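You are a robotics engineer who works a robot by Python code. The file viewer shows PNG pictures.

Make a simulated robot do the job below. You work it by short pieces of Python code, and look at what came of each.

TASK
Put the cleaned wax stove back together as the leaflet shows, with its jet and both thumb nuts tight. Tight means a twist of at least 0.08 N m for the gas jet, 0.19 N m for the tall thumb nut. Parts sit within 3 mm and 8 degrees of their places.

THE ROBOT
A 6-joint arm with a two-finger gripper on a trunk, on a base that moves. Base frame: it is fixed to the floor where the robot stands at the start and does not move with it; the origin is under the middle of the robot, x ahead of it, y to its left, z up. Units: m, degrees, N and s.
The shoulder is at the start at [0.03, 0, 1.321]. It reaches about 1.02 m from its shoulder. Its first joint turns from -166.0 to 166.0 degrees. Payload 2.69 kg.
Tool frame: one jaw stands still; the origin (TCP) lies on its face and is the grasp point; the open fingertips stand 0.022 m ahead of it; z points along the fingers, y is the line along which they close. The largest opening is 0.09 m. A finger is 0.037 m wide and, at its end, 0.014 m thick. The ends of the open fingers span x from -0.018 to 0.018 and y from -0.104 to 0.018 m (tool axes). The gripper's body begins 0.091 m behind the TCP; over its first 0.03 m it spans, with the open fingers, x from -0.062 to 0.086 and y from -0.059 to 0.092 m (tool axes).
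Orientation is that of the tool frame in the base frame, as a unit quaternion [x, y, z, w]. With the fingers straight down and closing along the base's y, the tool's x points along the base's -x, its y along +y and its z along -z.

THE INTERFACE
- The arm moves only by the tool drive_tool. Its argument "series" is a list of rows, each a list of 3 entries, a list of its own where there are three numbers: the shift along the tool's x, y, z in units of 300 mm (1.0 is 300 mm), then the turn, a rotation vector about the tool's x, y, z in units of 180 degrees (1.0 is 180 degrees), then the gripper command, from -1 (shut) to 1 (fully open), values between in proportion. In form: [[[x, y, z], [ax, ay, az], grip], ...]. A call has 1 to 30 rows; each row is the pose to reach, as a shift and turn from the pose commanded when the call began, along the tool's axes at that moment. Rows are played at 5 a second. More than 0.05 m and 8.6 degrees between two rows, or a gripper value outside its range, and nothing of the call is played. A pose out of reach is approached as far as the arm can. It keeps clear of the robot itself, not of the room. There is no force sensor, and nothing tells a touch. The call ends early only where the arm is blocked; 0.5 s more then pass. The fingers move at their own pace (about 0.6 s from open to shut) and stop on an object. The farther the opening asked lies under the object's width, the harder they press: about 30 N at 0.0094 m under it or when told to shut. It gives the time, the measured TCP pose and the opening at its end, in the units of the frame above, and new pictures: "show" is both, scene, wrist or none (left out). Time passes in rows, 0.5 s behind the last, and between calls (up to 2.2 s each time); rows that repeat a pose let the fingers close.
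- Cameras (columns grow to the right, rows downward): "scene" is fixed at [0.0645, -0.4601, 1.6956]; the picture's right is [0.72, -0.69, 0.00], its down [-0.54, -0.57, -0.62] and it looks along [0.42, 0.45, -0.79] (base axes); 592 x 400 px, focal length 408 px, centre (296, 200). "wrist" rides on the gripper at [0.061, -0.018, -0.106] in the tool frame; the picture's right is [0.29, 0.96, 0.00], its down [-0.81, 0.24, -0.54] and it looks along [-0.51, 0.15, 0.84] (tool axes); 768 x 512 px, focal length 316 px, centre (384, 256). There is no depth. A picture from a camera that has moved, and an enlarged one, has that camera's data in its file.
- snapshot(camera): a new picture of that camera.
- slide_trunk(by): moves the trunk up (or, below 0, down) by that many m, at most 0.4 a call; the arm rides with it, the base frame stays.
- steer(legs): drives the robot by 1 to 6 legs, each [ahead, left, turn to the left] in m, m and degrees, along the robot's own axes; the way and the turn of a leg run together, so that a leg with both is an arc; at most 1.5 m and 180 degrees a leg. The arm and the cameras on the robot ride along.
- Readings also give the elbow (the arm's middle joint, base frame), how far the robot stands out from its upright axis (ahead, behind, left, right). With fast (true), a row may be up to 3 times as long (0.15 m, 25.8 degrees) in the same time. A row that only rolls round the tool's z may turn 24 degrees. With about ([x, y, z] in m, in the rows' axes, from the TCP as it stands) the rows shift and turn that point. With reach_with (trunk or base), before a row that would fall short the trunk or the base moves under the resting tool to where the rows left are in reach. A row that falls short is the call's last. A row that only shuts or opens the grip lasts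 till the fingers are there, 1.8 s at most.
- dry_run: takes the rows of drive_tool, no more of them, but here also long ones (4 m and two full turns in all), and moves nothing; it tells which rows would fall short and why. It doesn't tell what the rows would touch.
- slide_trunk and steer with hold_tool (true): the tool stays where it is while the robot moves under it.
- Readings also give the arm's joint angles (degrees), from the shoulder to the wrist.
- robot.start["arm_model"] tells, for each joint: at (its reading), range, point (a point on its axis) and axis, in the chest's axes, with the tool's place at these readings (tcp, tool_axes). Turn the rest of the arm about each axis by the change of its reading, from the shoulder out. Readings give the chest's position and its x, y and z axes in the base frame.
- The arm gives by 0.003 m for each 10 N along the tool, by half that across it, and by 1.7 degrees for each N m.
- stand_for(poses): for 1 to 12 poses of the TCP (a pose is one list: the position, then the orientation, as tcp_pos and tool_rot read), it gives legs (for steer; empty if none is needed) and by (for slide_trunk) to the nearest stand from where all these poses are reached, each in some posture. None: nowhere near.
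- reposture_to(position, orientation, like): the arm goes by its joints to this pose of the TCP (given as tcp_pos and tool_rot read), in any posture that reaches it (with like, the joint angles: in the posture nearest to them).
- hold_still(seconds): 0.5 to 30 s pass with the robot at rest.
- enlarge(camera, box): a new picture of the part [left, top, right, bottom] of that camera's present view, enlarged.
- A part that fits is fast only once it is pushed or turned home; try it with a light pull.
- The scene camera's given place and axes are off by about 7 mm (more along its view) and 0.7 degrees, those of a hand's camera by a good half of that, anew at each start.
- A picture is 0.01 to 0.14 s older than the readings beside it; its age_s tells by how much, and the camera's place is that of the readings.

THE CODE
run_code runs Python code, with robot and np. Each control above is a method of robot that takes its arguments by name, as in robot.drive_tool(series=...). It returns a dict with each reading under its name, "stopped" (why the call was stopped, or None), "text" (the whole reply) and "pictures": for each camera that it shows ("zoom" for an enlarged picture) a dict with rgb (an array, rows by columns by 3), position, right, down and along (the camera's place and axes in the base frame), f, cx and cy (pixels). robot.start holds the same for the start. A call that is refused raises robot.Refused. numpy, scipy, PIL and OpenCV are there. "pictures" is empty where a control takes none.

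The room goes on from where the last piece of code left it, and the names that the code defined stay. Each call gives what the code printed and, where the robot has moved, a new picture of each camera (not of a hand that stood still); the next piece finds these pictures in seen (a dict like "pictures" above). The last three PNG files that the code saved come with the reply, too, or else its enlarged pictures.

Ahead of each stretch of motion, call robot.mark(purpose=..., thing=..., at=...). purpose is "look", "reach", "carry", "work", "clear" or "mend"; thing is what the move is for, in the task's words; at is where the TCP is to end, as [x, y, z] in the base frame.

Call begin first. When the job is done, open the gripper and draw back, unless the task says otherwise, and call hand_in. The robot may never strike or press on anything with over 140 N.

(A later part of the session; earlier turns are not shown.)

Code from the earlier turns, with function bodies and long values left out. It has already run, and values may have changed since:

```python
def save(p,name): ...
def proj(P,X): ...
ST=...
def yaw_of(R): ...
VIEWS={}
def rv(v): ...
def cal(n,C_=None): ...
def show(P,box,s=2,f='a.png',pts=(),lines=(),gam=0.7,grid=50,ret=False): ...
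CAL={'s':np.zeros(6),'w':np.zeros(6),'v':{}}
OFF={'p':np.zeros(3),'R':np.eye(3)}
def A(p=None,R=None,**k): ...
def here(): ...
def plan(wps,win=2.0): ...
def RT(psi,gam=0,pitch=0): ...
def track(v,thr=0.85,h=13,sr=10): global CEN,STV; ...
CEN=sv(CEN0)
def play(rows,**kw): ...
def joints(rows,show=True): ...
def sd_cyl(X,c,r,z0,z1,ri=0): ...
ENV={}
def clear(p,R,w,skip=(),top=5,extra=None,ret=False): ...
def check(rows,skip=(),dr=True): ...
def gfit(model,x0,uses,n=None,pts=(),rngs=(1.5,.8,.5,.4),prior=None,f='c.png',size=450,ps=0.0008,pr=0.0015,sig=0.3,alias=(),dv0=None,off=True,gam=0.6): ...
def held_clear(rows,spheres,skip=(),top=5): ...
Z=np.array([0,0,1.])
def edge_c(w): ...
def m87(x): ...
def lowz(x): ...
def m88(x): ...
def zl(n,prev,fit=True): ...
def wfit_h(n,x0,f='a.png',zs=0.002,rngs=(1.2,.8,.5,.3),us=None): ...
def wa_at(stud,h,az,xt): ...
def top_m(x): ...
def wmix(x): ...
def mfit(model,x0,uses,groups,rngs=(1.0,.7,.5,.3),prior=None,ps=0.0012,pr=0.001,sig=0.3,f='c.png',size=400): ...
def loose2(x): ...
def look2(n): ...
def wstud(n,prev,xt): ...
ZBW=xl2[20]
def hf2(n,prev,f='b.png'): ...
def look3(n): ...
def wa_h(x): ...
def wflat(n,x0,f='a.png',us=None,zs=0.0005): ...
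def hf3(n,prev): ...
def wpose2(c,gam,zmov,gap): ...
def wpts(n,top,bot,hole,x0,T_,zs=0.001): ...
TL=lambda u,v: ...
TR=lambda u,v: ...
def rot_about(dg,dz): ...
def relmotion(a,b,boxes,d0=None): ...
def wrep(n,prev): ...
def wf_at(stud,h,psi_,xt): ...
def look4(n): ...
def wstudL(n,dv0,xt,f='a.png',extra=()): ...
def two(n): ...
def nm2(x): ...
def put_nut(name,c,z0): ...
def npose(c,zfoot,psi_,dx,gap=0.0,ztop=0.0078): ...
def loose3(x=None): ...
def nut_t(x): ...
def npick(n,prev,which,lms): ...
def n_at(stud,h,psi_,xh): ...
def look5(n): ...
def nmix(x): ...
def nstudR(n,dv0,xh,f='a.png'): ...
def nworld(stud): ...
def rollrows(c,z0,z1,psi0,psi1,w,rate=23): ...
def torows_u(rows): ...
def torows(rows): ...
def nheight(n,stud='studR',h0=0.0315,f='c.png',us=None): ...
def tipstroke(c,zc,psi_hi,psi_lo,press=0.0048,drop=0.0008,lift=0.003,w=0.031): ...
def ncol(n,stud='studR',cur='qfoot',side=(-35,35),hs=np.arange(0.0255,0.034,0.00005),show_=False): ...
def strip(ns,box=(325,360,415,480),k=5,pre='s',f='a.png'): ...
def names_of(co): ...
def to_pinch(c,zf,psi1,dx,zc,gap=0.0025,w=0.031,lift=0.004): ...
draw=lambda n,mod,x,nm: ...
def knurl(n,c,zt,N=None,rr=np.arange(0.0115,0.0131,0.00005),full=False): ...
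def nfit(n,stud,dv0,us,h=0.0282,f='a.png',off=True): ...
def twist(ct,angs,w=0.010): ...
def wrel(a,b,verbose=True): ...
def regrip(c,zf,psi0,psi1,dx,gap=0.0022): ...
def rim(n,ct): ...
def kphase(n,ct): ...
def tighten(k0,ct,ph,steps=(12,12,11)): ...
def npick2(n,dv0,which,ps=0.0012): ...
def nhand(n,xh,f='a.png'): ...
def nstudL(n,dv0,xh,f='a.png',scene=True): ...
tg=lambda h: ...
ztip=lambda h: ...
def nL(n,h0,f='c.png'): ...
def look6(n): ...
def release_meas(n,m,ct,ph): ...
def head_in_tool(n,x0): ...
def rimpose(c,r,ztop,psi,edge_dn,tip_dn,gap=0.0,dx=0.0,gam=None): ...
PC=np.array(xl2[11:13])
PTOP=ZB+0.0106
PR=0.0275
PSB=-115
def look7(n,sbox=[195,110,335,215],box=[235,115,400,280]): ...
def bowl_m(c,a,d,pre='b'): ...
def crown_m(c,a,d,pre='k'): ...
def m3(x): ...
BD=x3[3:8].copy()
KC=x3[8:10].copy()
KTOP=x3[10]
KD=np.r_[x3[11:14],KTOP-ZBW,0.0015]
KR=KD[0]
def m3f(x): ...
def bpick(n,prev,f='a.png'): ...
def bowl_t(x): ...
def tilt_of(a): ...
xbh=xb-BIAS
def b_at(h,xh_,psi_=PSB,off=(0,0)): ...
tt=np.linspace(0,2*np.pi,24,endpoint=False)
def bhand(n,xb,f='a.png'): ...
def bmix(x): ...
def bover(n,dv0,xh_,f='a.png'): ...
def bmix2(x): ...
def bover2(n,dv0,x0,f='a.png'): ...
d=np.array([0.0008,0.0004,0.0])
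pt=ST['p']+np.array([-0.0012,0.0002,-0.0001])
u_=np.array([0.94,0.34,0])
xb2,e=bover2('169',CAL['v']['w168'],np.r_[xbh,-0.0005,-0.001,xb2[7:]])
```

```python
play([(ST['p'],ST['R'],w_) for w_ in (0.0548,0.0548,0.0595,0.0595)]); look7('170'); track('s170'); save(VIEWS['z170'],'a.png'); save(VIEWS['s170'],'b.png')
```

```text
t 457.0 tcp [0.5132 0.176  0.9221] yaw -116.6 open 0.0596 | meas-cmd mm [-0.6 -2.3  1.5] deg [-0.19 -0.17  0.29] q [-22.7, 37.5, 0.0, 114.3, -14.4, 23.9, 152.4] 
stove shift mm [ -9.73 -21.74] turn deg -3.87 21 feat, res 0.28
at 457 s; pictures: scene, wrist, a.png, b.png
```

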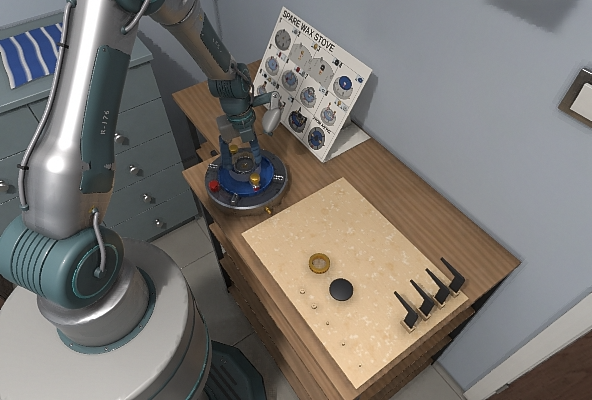

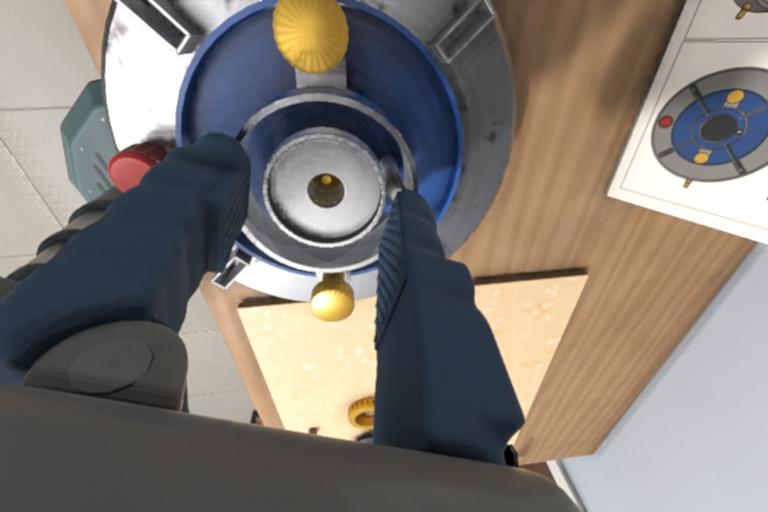

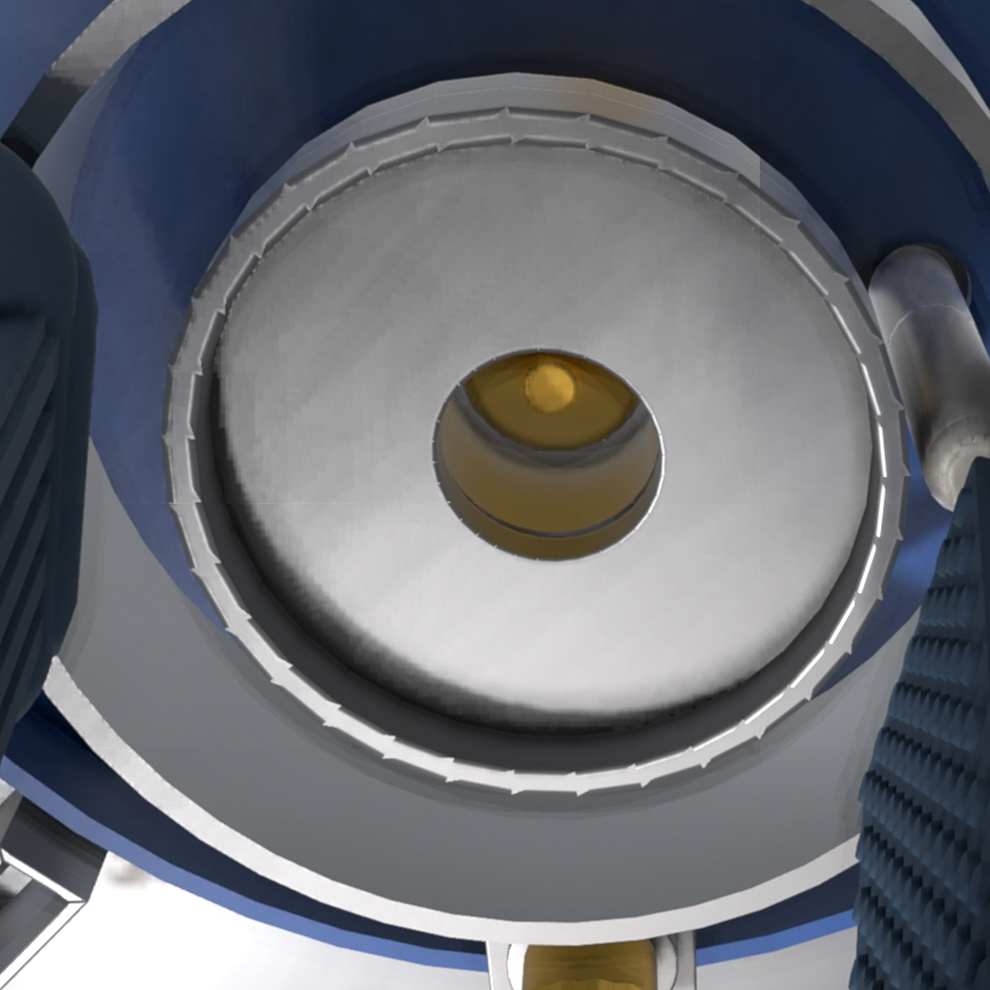

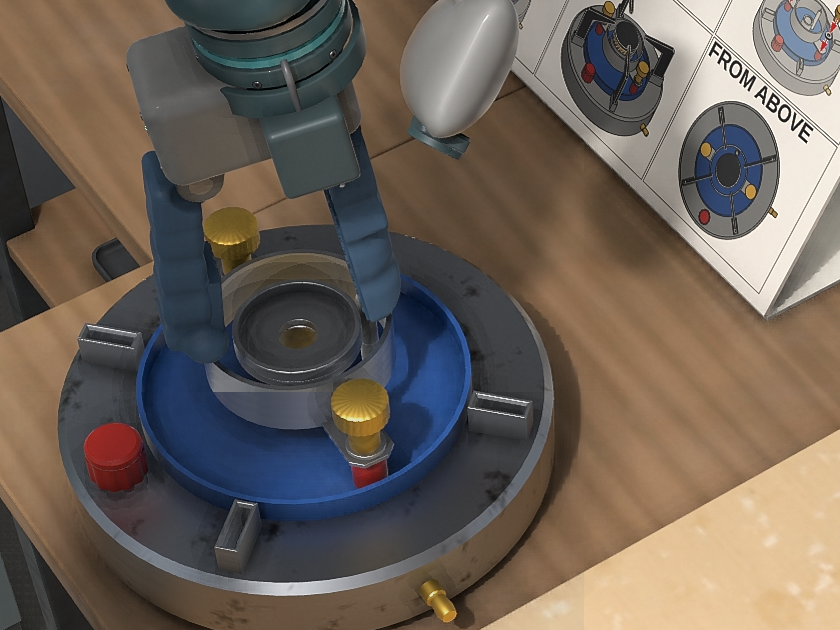

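```python
SHO=xb2[7:9].copy()
def base_m():
    m=bmix(xbh)
    for k_ in ('shtop','shtopi'): m[k_]=(m[k_][0]+np.r_[SHO,0],)+tuple(m[k_][1:])
    return m
def bseat(x):
    m=base_m(); m.update(bowl_m(CEN+x[:3],rv([x[3],x[4],0])@Z,BD)); return m
n='170'; w='w'+n; z='z'+n; s='s'+n
us=[(w,'shtop',(-45,65)),(w,'shtop',(160,215)),(w,'shtopi',(-45,65)),(w,'Rht',(100,260)),(w,'Lht',(100,260)),(z,'bt',(110,250)),(z,'bb',(-40,40)),(z,'bh',(0,360)),(s,'bt',(120,240)),(s,'bh',(0,360))]
xB=gfit(bseat,[-0.0006,-0.001,0.046,0,0],us,n,dv0=CAL['v']['w169'],alias=[z],rngs=(1.2,.8,.6,.4,.4),f='a.png',size=600,ps=0.0015,pr=0.002,prior=lambda x:x[3:]/0.05,off=False)
cb=CEN+xB[:3]; ENV['bowlS']=lambda X,c=tuple(cb[:2]),z1=cb[2]:sd_cyl(X,c,0.0288,z1-0.0101,z1,0)
for ed in (0.003,0.0035):
  for h in (0.0605,0.0615):
    p,R,g,w_,zp=rimpose(CEN,KR,CEN[2]+h,PSB,ed,0.0055); print(ed,h,'gam %.1f w %.4f'%(g,w_),end=' '); clear(p,R,w_,top=3); clear(p,R,w_+0.004,top=2)
Q=cal('z51p'); u=proj(Q,np.r_[KC,ZBW+0.007]); m=crown_m(np.r_[KC,KTOP],Z,KD); th=np.linspace(0,2*np.pi,120)
ls=[np.array([proj(Q,np.r_[KC+r*np.array([np.cos(t),np.sin(t)]),h]) for t in th]) for r,h in ((KR,ZBW),(KR,KTOP-0.0015),(KR,KTOP-0.003))]
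show(Q,[u[0]+30,u[1]-60,u[0]+150,u[1]+100],6,lines=ls,grid=0,ret=True,gam=0.6).save('b.png')
```

```text
fit [ 0.     -0.0007  0.0457 -0.0168  0.0311] res 0.047 dv [ 0.06  0.53 -0.09] [ 0.02  0.03 -0.04]
0.003 0.0605 gam 8.8 w 0.0501 ring/tip 0.6  bowlS/edge 5.5  ignel/fixed 5.5
ring/edge 0.0  ignel/fixed 5.5
0.003 0.0615 gam 8.8 w 0.0501 ring/tip 1.6  bowlS/edge 6.4  ignel/fixed 6.5
ring/edge 1.0  ignel/fixed 6.5
0.0035 0.0605 gam 9.3 w 0.0500 ring/tip 0.2  bowlS/edge 5.0  ignel/fixed 5.6
ring/edge -0.4  ignel/fixed 5.6
0.0035 0.0615 gam 9.3 w 0.0500 ring/tip 1.1  bowlS/edge 5.9  ignel/fixed 6.5
ring/edge 0.5  ignel/fixed 6.5
at 457 s; pictures: a.png, b.png
```

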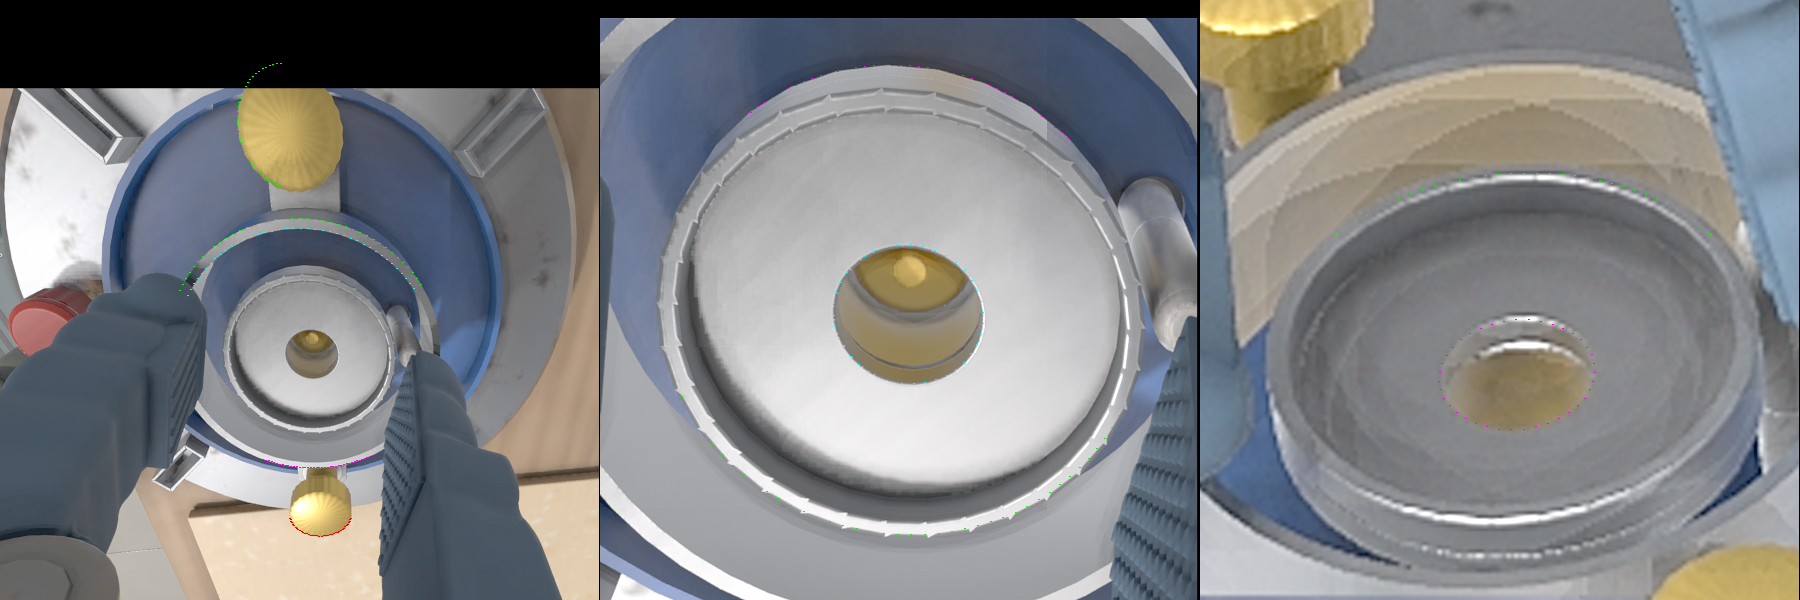

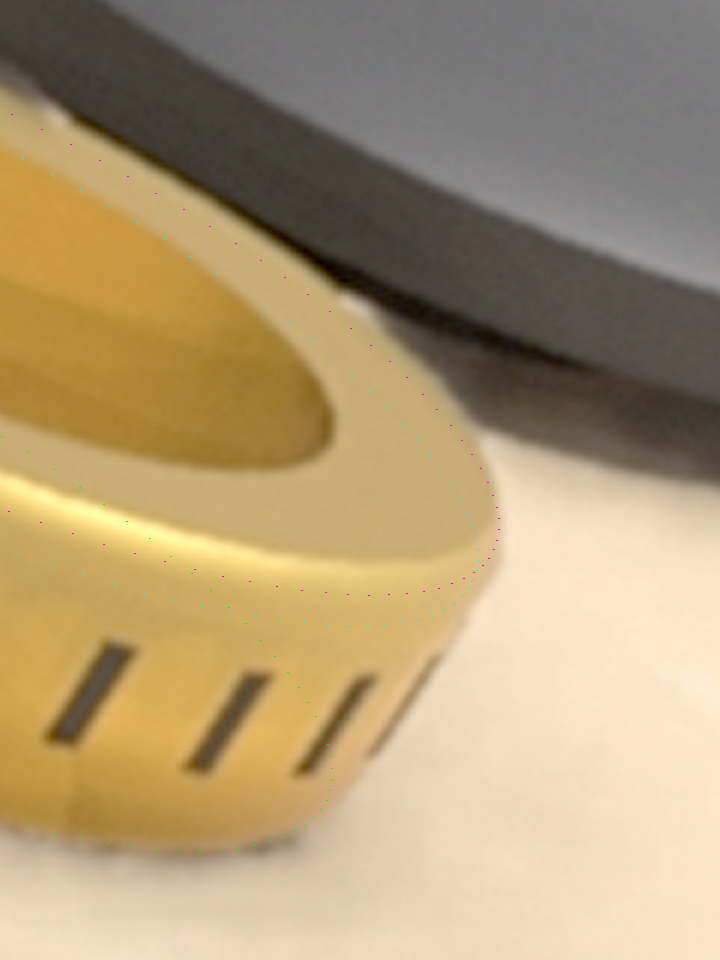

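```python
pa,Ra=here(); w1=A(pa+[0,0,0.025],Ra,v=0.016)
OFF['p']=np.array([0.001,-0.0006,0.0018]); OFF['R']=rv(np.radians([0.1,-0.03,0.1]))
pg,Rg,gK,wK,zpK=rimpose(KC,KR,KTOP,PSB,0.003,0.0055,gap=0.004); ph_=pg+[0,0,0.011]
rows=plan([w1,A([0.503,0.07,0.945],Rg),A(ph_+[0,0.03,0.04],Rg),A(ph_+[0,0,0.016],Rg,v=0.03),A(ph_,Rg,v=0.016)],win=1.4)
check(rows); robot.mark(purpose='reach',thing='crown',at=[float(v) for v in pg])
play(rows); look7('171',[275,230,375,320],[235,115,400,420]); save(VIEWS['s171'],'b.png')
def cap_m(c,a,d,pre='p'):
    """c: centre of the rim's top plane. d: R, rim height"""
    c=np.array(c); return {pre+'t':(c,d[0],a),pre+'b':(c-a*d[1],d[0],a)}
def m4(x):
    m=crown_m(np.r_[x[:2],KTOP],Z,KD); m.update(cap_m(x[2:5],Z,x[5:7])); return m
x0=np.r_[KC,PC,PTOP,PR,0.0058]; z='z171'; s='s171'
us=[(z,'kti',(0,360)),(z,'kbi',(150,210)),(z,'ksh',(120,240)),(z,'pb',(-60,60)),(z,'pt',(110,250)),(s,'kti',(0,360)),(s,'kbi',(150,210)),(s,'pb',(-70,70)),(s,'pt',(110,250))]
x4=gfit(m4,x0,us,'171',dv0=CAL['v']['w162'],alias=[z],rngs=(1.6,1.2,.8,.5,.4),f='a.png',size=800,ps=0.0015,pr=0.002,prior=lambda x:(x-x0)/0.0005); print((x4-x0)*1e3)
```

```text
13 rows; q min [-23.  31.   0. 114. -17.   5. 110.] max [ 18.  42.   0. 127. -12.  27. 152.] end [ 18.  42.   0. 124. -16.   5. 113.] max step [5. 3. 0. 3. 2. 3. 7.] err 0.0
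path: ring/edge 3.1 @0.2  ignel/fixed 6.1 @0.2  crown/edge 8.1 @13.0  bowlS/edge 11.5 @0.2  ign/fixed 11.9 @0.2  nutR/edge 22.7 @5.0  table/edge 26.5 @13.0
every row is in reach
t 460.6 tcp [ 0.4736 -0.1491  0.8508] yaw -114.8 open 0.0596 | meas-cmd mm [-0.3 -2.6 -0.2] deg [0.   0.12 0.27] q [17.9, 42.9, 0.0, 123.9, -16.5, 4.4, 113.3] 
fit [ 0.4507 -0.1357  0.4379 -0.2195  0.8198  0.0277  0.0054] res 0.023 dv [0.63 1.8  0.79] [-0.02  0.   -0.02]
OFF [ 1.26 -0.22  0.73] [-0.04  0.08  0.23]
[ 0.0294  0.0255  0.0856 -0.0912 -0.1558  0.2096 -0.3996]
at 461 s; pictures: scene, wrist, b.png, a.png
```

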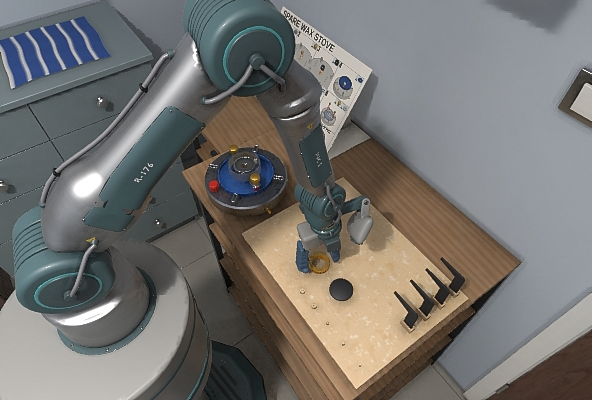

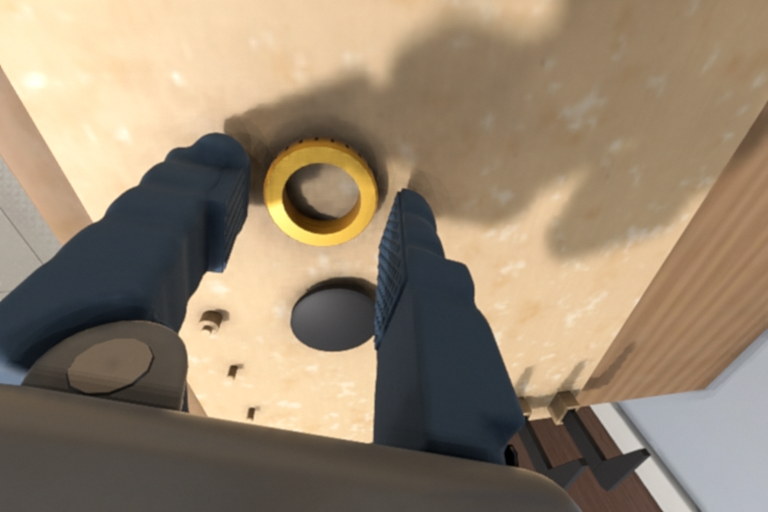

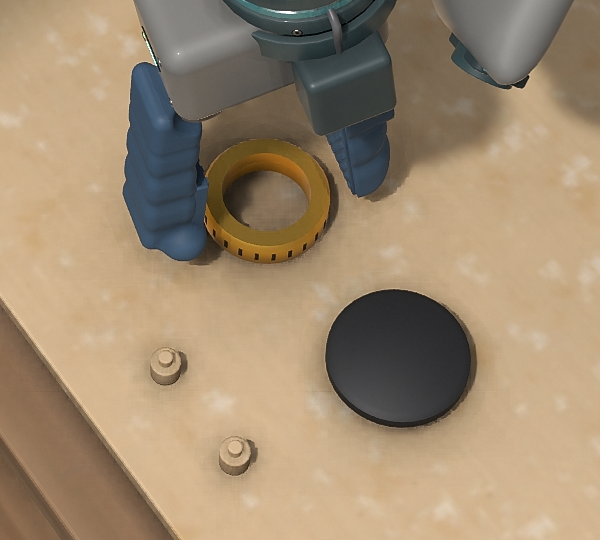

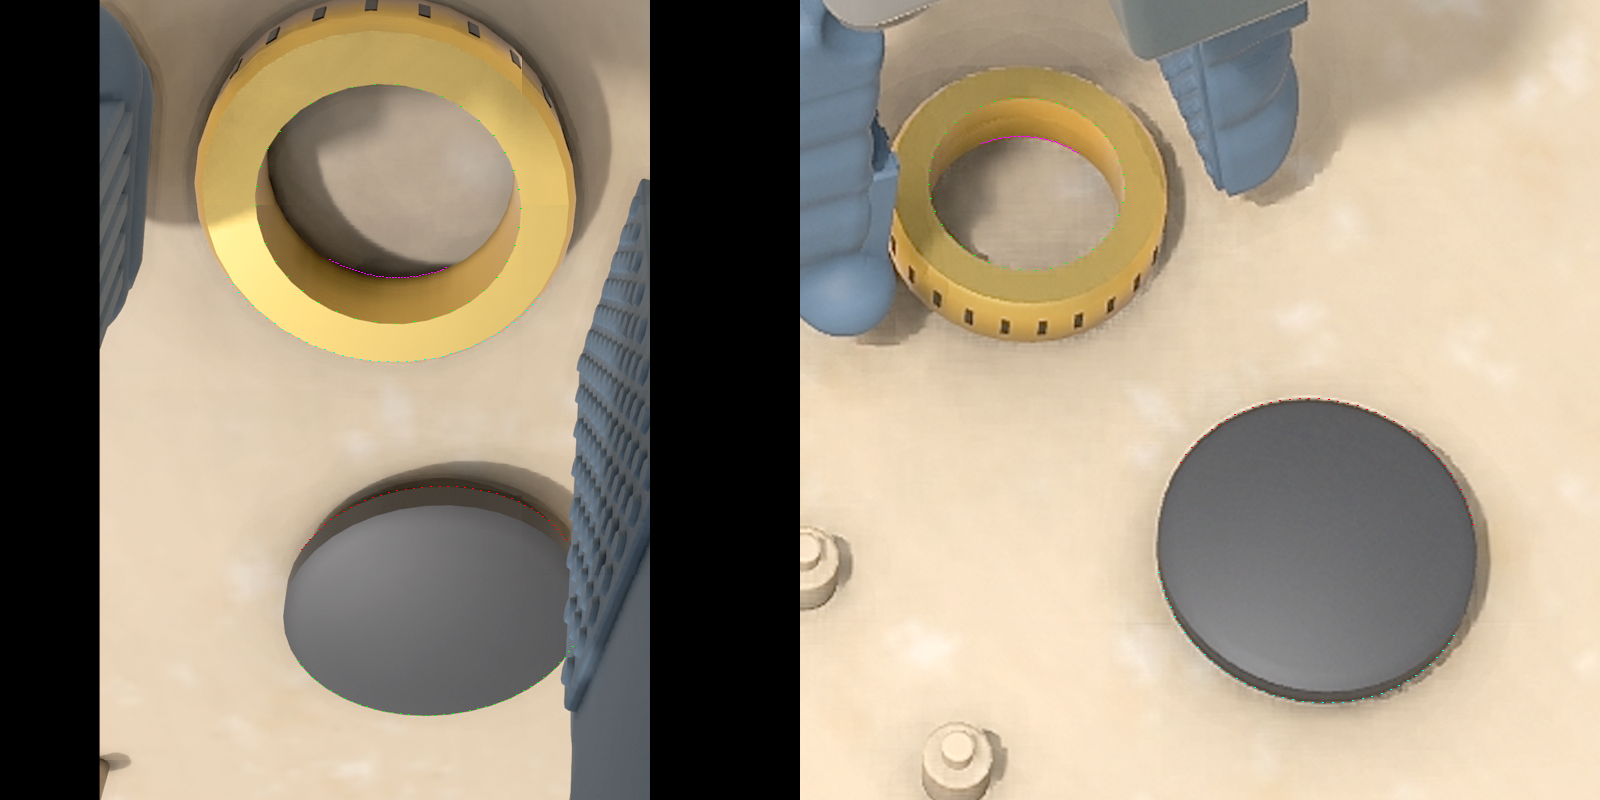

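```python
KC=x4[:2].copy(); PC=x4[2:4].copy(); PTOP=x4[4]; PD=x4[5:7].copy(); PR=PD[0]
OFF['p']=np.array([0.0011,-0.0004,0.0012])
pg,Rg,gK,wK,zpK=rimpose(KC,KR,KTOP,PSB,0.0033,0.0065,gap=0.0012); print(gK,wK)
rows=plan([A(pg,Rg,v=0.007)],win=0.8); joints(rows); play(rows); look7('172',[275,230,375,320],[235,115,400,420])
def kpick(n,prev,f='a.png'):
    z='z'+n; us=[(z,'kti',(0,360)),(z,'kbi',(150,210)),(z,'ksh',(120,240)),(z,'pt',(130,230))]
    x=gfit(lambda x:m4(np.r_[x,x4[2:]]),KC,us,n,dv0=CAL['v']['w'+prev],alias=[z],rngs=(1.6,1.2,.8,.5,.4),f=f,size=700,ps=0.0015,pr=0.002)
    p,R=cal('w'+n)['tool']; c=np.r_[x,KTOP]; yy=RT(yaw_of(R))[:,1]; e=p+R@edge_c(wK)
    print('top centre in tool',(R.T@(c-p)*1e3).round(2),'pad gap %.2f'%(-(R.T@(c+yy*KR-[0,0,0.002]-p))[1]*1e3),'edge under top %.2f'%((KTOP-e[2])*1e3)); return c,p,R
c,p,R=kpick('172','171')
```

```text
8.168944057381086 0.05024402406207565
3 rows; q min [ 18.  43.   0. 124. -16.   4. 113.] max [ 18.  44.   0. 124. -16.   5. 114.] end [ 18.  44.   0. 124. -16.   4. 113.] max step [0. 1. 0. 0. 0. 0. 0.] err 0.0
t 461.7 tcp [ 0.4711 -0.148   0.8406] yaw -115.2 open 0.0596 | meas-cmd mm [-0.5 -2.4  1. ] deg [-0.13  0.04 -0.01] q [18.0, 44.4, 0.0, 123.6, -16.4, 3.7, 113.6] 
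fit [ 0.4505 -0.1359] res 0.018 dv [0.18 1.9  0.17] [ 0.04 -0.   -0.01]
OFF [ 0.57 -0.3   0.6 ] [-0.08 -0.03 -0.06]
top centre in tool [ -0.25 -26.06  13.1 ] pad gap 0.96 edge under top 4.13
at 462 s; pictures: scene, wrist, a.png
```

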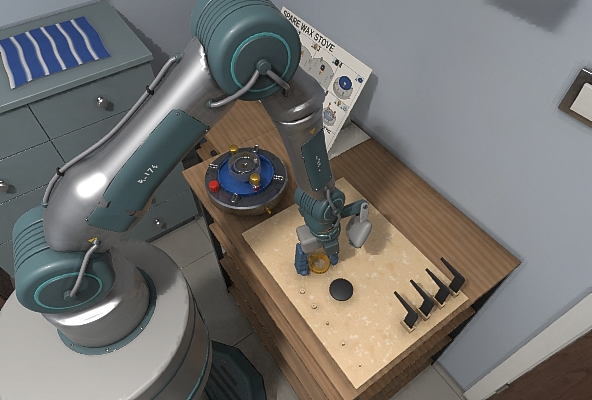

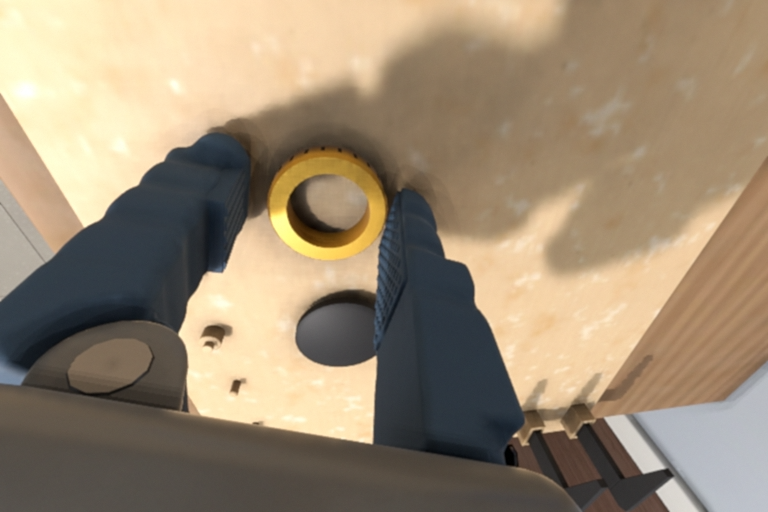

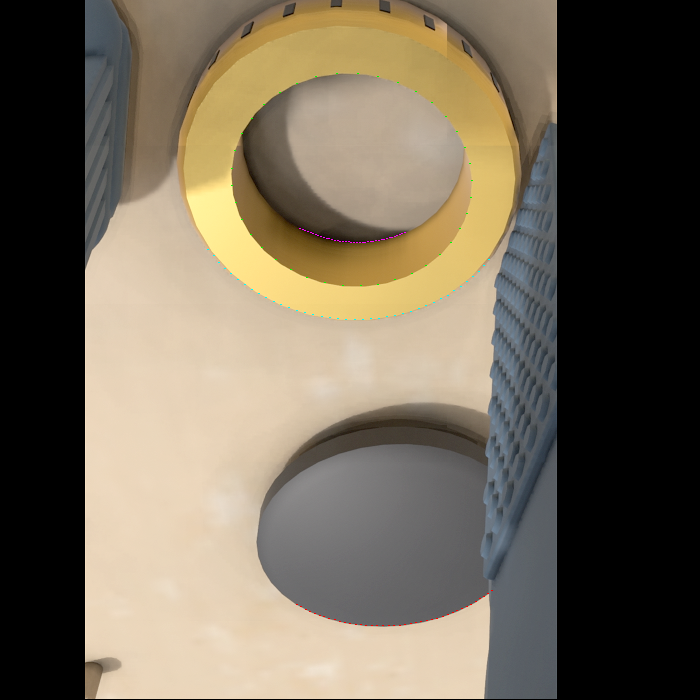

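```python
p_=ST['p']-RT(PSB)[:,1]*0.0008+[0,0,0.0006]
play([(p_,ST['R'],w_) for w_ in (0.0595,0.0535,0.0495,0.046,0.046)]); look7('173',[275,230,375,320],[235,115,400,420])
def crown_t(x): return crown_m(x[:3],rv([x[3],x[4],0])@np.array([0,0,-1.]),KD)
def khand(n,xk,f='a.png'):
    z='t:z'+n; us=[(z,'kti',(0,180)),(z,'kti',(180,360)),(z,'kbi',(140,220)),(z,'ksh',(120,240))]
    return gfit(crown_t,xk,us,None,rngs=(1.5,1.0,.6,.4,.3),f=f,size=700,prior=lambda x:(x[3:]-xk[3:])/0.05)
xk0=np.r_[R.T@(c-p),tilt_of(R.T@Z)]; print(xk0); k172=khand('172',xk0,None); k173=khand('173',k172+[0,0.0009,0,0,0]); xkh=k173-(k172-xk0); print(xkh)
```

```text
t 463.3 tcp [ 0.4713 -0.147   0.8397] yaw -115.3 open 0.0497 | meas-cmd mm [ 0.4 -1.7 -0.5] deg [ 0.17  0.23 -0.06] q [18.0, 44.3, 0.0, 123.6, -14.1, 4.1, 111.4] 
[-0.0002 -0.0261  0.0131  0.1446 -0.0002]
fit [-0.0003 -0.0261  0.0133  0.1419 -0.0016] res 0.023
fit [-0.0006 -0.0246  0.0143  0.1379 -0.0009] res 0.021
[-0.0005 -0.0246  0.0142  0.1406  0.0006]
at 463 s; pictures: scene, wrist, a.png
```

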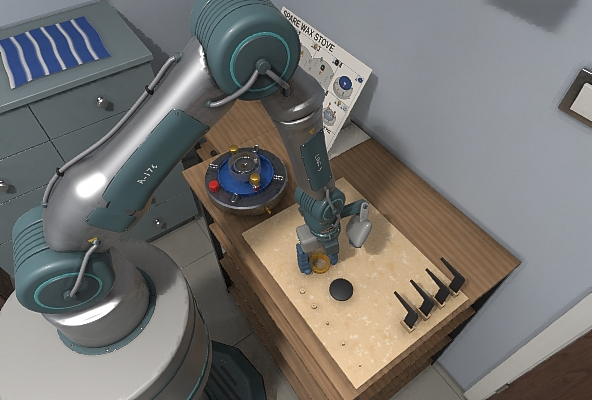

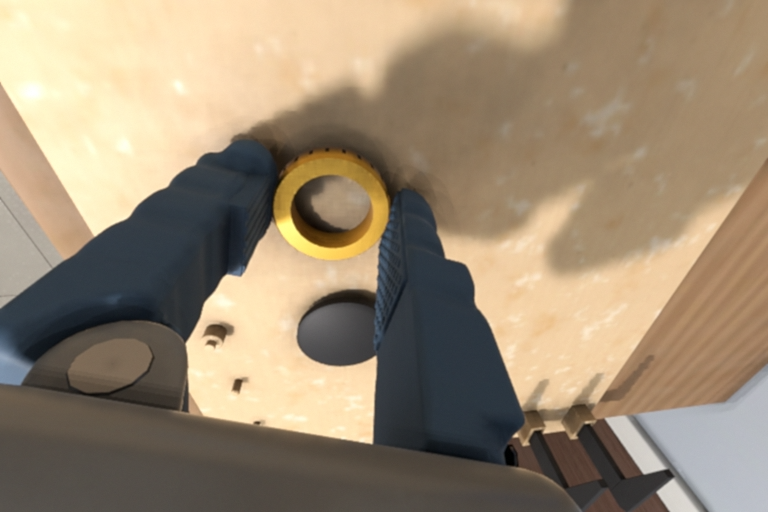

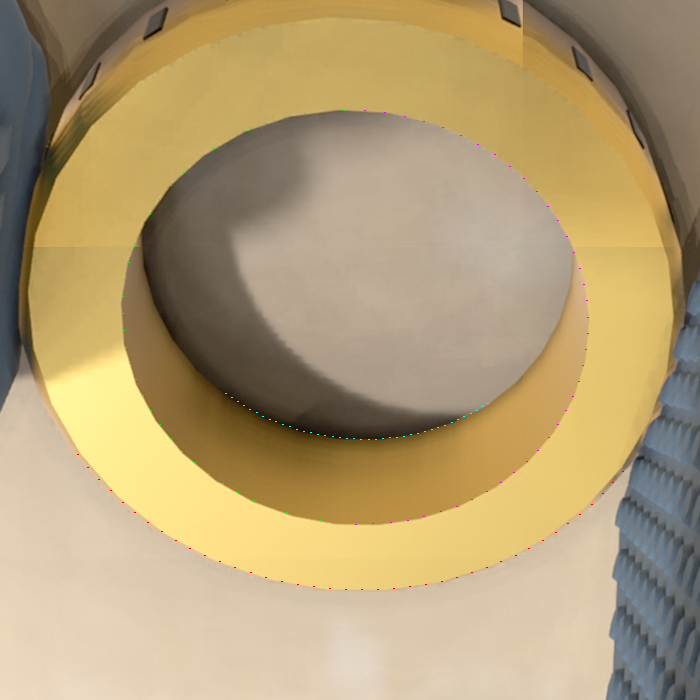

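```python
ENV.pop('crown',None); gB=gK
pa,Ra=here(); w1=A(pa+[0,0,0.015],Ra,v=0.012)
OFF['p']=np.array([0.0001,-0.0005,0.0001]); OFF['R']=rv(np.radians([0,-0.15,0.15]))
ph_,Rh=b_at(0.0625,xkh,off=(-0.0001,-0.0008)); ptop=ph_+[0,0,0.026]
rows=plan([w1,A(np.r_[pa[:2]+[0.008,0.06],0.905],Rh),A([ptop[0]-0.012,0.08,ptop[2]+0.003],Rh),A(ptop,Rh),A(ph_,Rh,v=0.012)],win=1.5)
check(rows); a_=rv([xkh[3],xkh[4],0]); SPK=np.array([[*(xkh[:3]+a_@np.array([0.0247*np.cos(t),0.0247*np.sin(t),0.0129])),0.001] for t in tt]); held_clear(rows,SPK)
robot.mark(purpose='carry',thing='crown',at=[float(v) for v in ph_-[0,0,0.0015]])
play(rows); look7('174'); track('s174'); save(VIEWS['z174'],'b.png'); save(VIEWS['s174'],'c.png')
```

```text
13 rows; q min [-24.  30.   0. 114. -15.   5. 110.] max [ 18.  43.   0. 126. -12.  26. 152.] end [-24.  37.   0. 114. -15.  24. 152.] max step [6. 4. 0. 3. 2. 3. 6.] err 0.0
path: ring/tip 3.6 @13.0  bowlS/edge 6.5 @13.0  ignel/fixed 6.6 @13.0  ign/fixed 12.1 @13.0  table/edge 14.7 @0.2  tube/edge 21.7 @13.0  nutR/edge 23.6 @8.6
every row is in reach
held: bowlS 2.9 @13.0  ign 5.6 @13.0  ignel 8.0 @12.6  table 11.2 @0.2  ring 14.1 @13.0
t 466.8 tcp [0.511  0.1793 0.9231] yaw -115.3 open 0.0497 | meas-cmd mm [ 0.3 -1.   0.6] deg [ 0.09 -0.18 -0.14] q [-23.3, 37.0, 0.0, 115.1, -15.6, 23.1, 152.7] 
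stove shift mm [ -9.61 -21.66] turn deg -3.84 21 feat, res 0.24
at 467 s; pictures: scene, wrist, b.png, c.png
```

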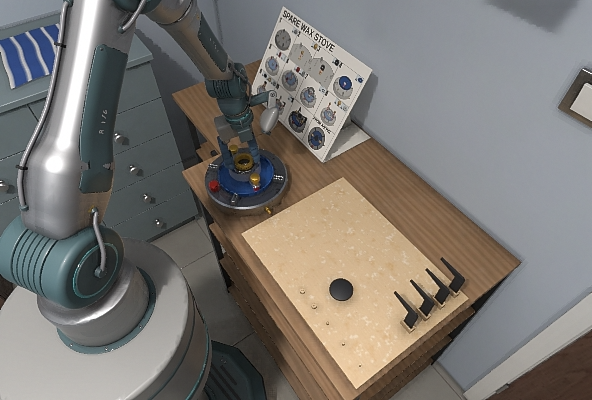

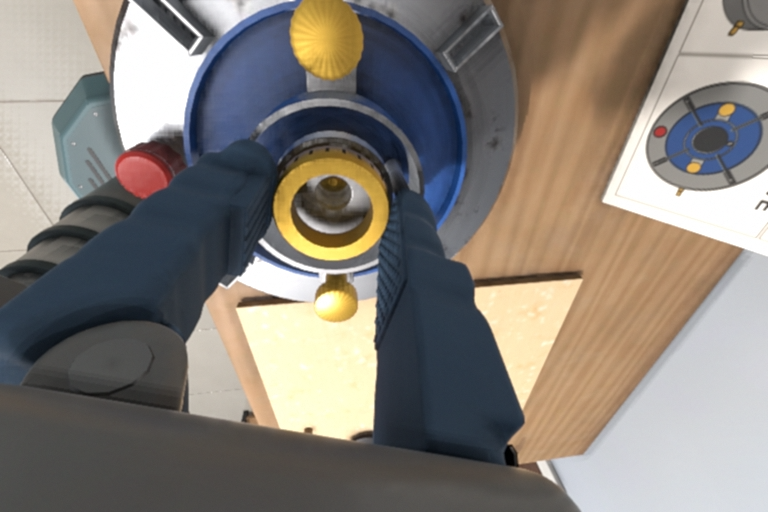

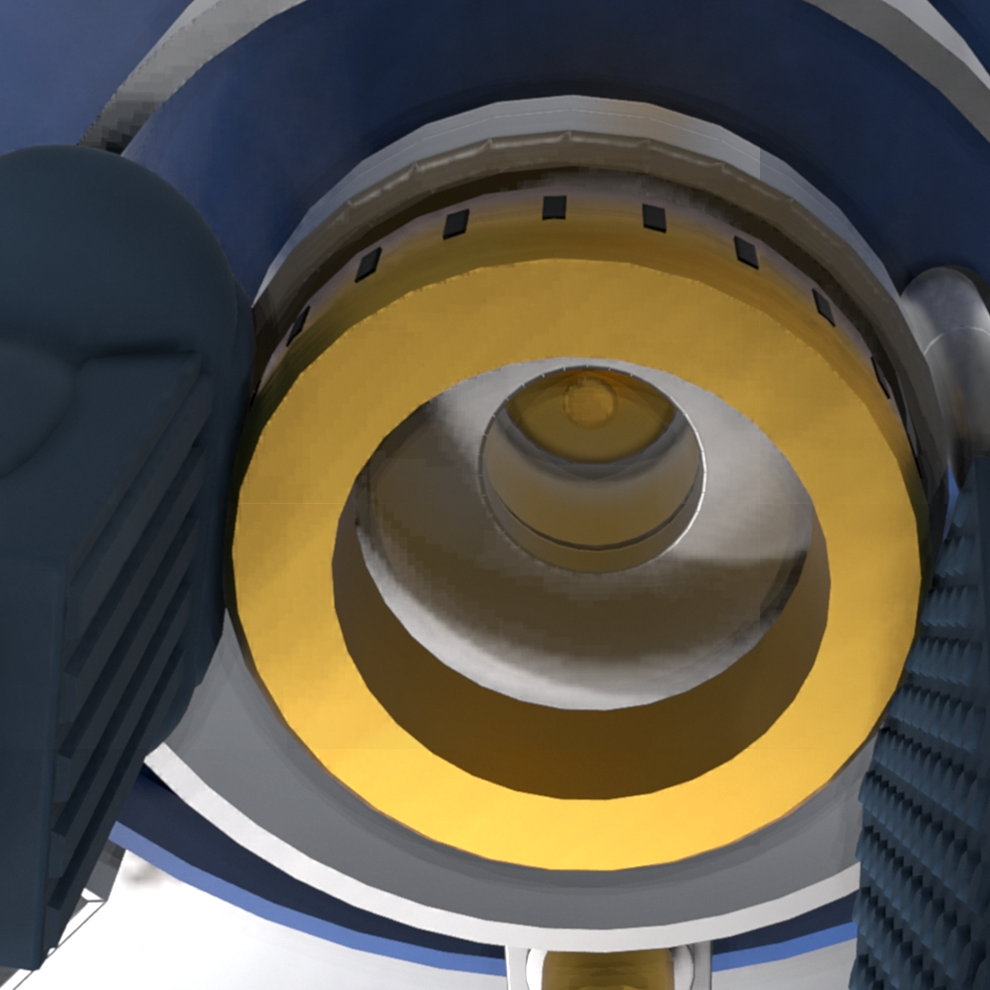

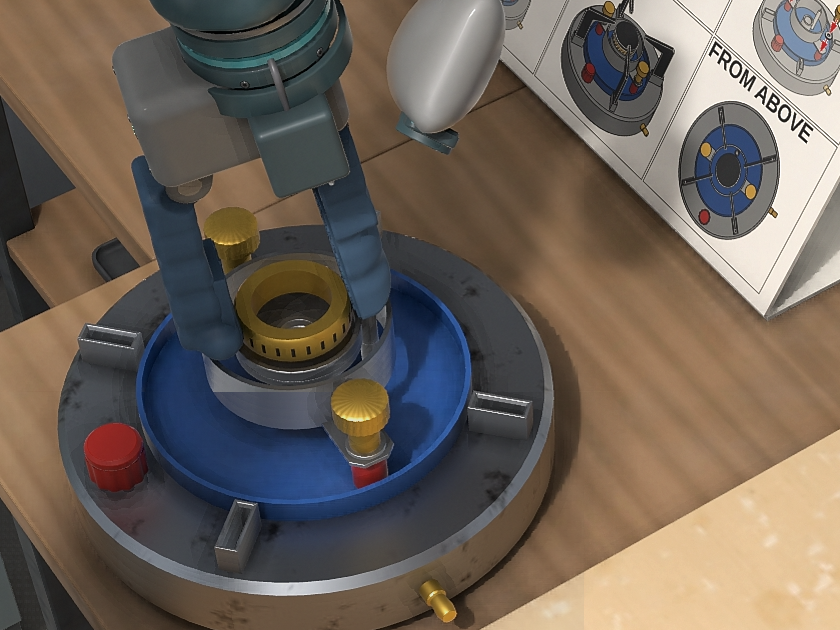

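```python
def kmix(x):
    m=base_m(); m.update(crown_t(x)); m.update(bowl_m(CEN+np.r_[x[5:7],0.0458],Z,BD)); return m
def kover(n,dv0,x0,f='a.png'):
    w='w'+n; z='t:z'+n; s='t:s'+n
    us=[(w,'shtop',(-45,65)),(w,'shtop',(160,215)),(w,'shtopi',(-45,65)),(w,'Rht',(100,260)),(w,'Lht',(100,260)),('z'+n,'bb',(-45,55)),('z'+n,'bh',(40,320)),
        (z,'kti',(0,180)),(z,'kti',(180,360)),(z,'kbi',(140,220)),(z,'ksh',(120,240)),(s,'kti',(0,360)),(s,'ksh',(130,230))]
    x=gfit(kmix,x0,us,n,dv0=dv0,alias=['z'+n],rngs=(1.2,.8,.6,.4,.4),f=f,size=480,ps=0.0015,pr=0.002,prior=lambda x:np.r_[(x[:3]-xkh[:3])/0.0003,(x[3:5]-xkh[3:])/0.01,(x[5:]-x0[5:])/0.0005])
    p,R=cal(w)['tool']; a=R@crown_t(x)['kt'][2]; e=p+R@x[:3]-a*KD[3]-kmix(x)['bt'][0]; print('foot - bowl rim',(e*1000).round(2),a.round(3),'top +%.1f'%((p+R@x[:3]-CEN)[2]*1e3)); clear(p,R,0.0497,top=3); clear(p,R,0.0535,top=1); return x,e
xk2,e=kover('174',[0,0.0006,0,0,0,0],np.r_[xkh,-0.0002,-0.0008])
```

```text
fit [-0.0005 -0.0246  0.0142  0.1394 -0.0026 -0.0001 -0.0007] res 0.034 dv [-1.04  0.13  0.54] [ 0.04 -0.01  0.  ]
OFF [-0.09 -0.31  0.43] [ 0.1  -0.2  -0.16]
foot - bowl rim [-0.28  0.22  3.08] [-0.001  0.002  1.   ] top +62.8
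ring/tip 2.9  ignel/fixed 7.0  bowlS/edge 7.7
ring/edge 2.3
at 467 s; pictures: a.png
```

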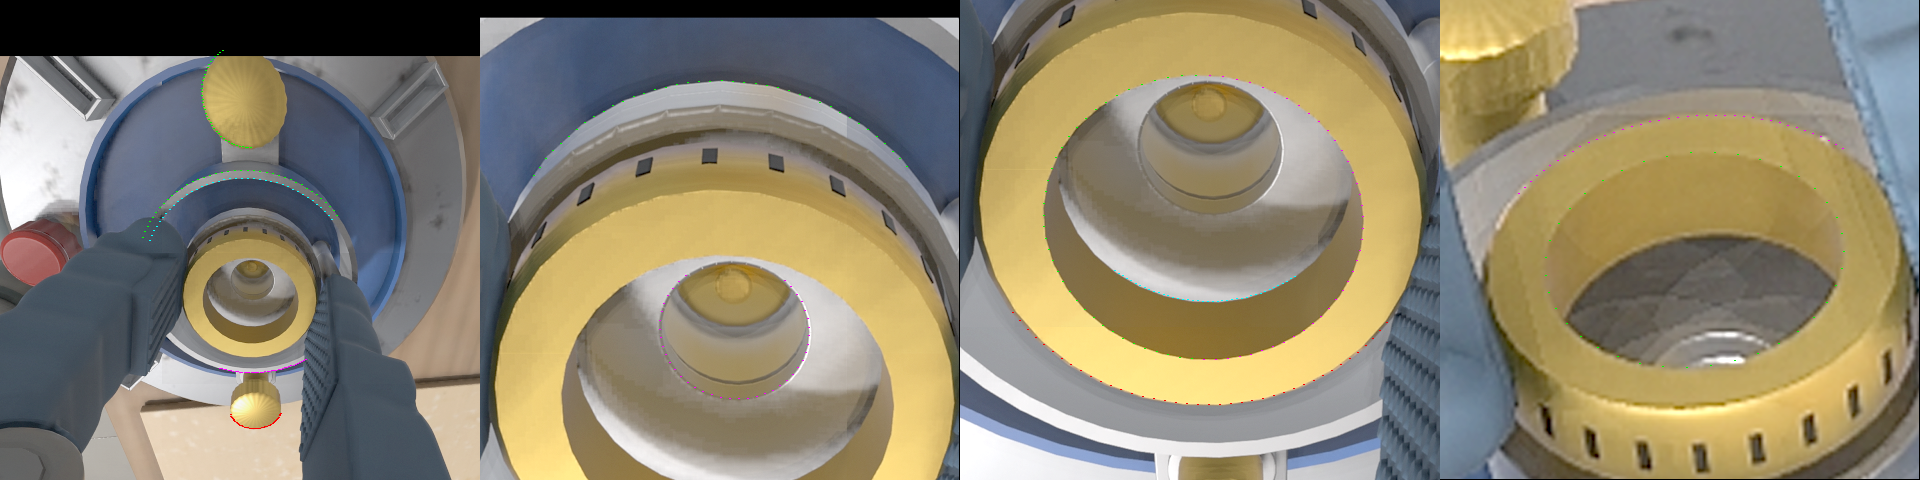

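```python
play([(ST['p'],ST['R'],w_) for w_ in (0.0492,0.053,0.053)]); look7('175'); track('s175'); save(VIEWS['z175'],'b.png')
def kseat(x):
    m=base_m(); m.update(crown_m(CEN+x[:3],rv([x[3],x[4],0])@Z,KD)); m.update(bowl_m(CEN+np.r_[-0.0001,-0.0007,0.0458],Z,BD)); return m
n='175'; w='w'+n; z='z'+n; s='s'+n
us=[(w,'shtop',(-45,65)),(w,'shtop',(160,215)),(w,'shtopi',(-45,65)),(w,'Rht',(100,260)),(w,'Lht',(100,260)),(z,'kti',(0,360)),(z,'kbi',(140,220)),(z,'ksh',(120,240)),(s,'kti',(0,360)),(s,'ksh',(130,230))]
xK=gfit(kseat,[-0.0001,-0.0007,0.0544,0,0],us,n,dv0=CAL['v']['w174'],alias=[z],rngs=(1.5,.8,.6,.4,.4),f='a.png',size=600,ps=0.0015,pr=0.002,prior=lambda x:x[3:]/0.05,off=False)
```

```text
t 467.8 tcp [0.5115 0.1796 0.9235] yaw -115.2 open 0.0526 | meas-cmd mm [ 0.8 -0.7  1. ] deg [-0.23 -0.11 -0.1 ] q [-23.3, 37.1, 0.0, 114.9, -15.6, 23.4, 152.8] 
stove shift mm [ -9.77 -21.68] turn deg -3.85 20 feat, res 0.32
fit [ 0.0007 -0.0013  0.0541 -0.001  -0.0009] res 0.043 dv [-0.97  0.17 -0.31] [ 0.08 -0.03 -0.02]
at 468 s; pictures: scene, wrist, b.png, a.png
```

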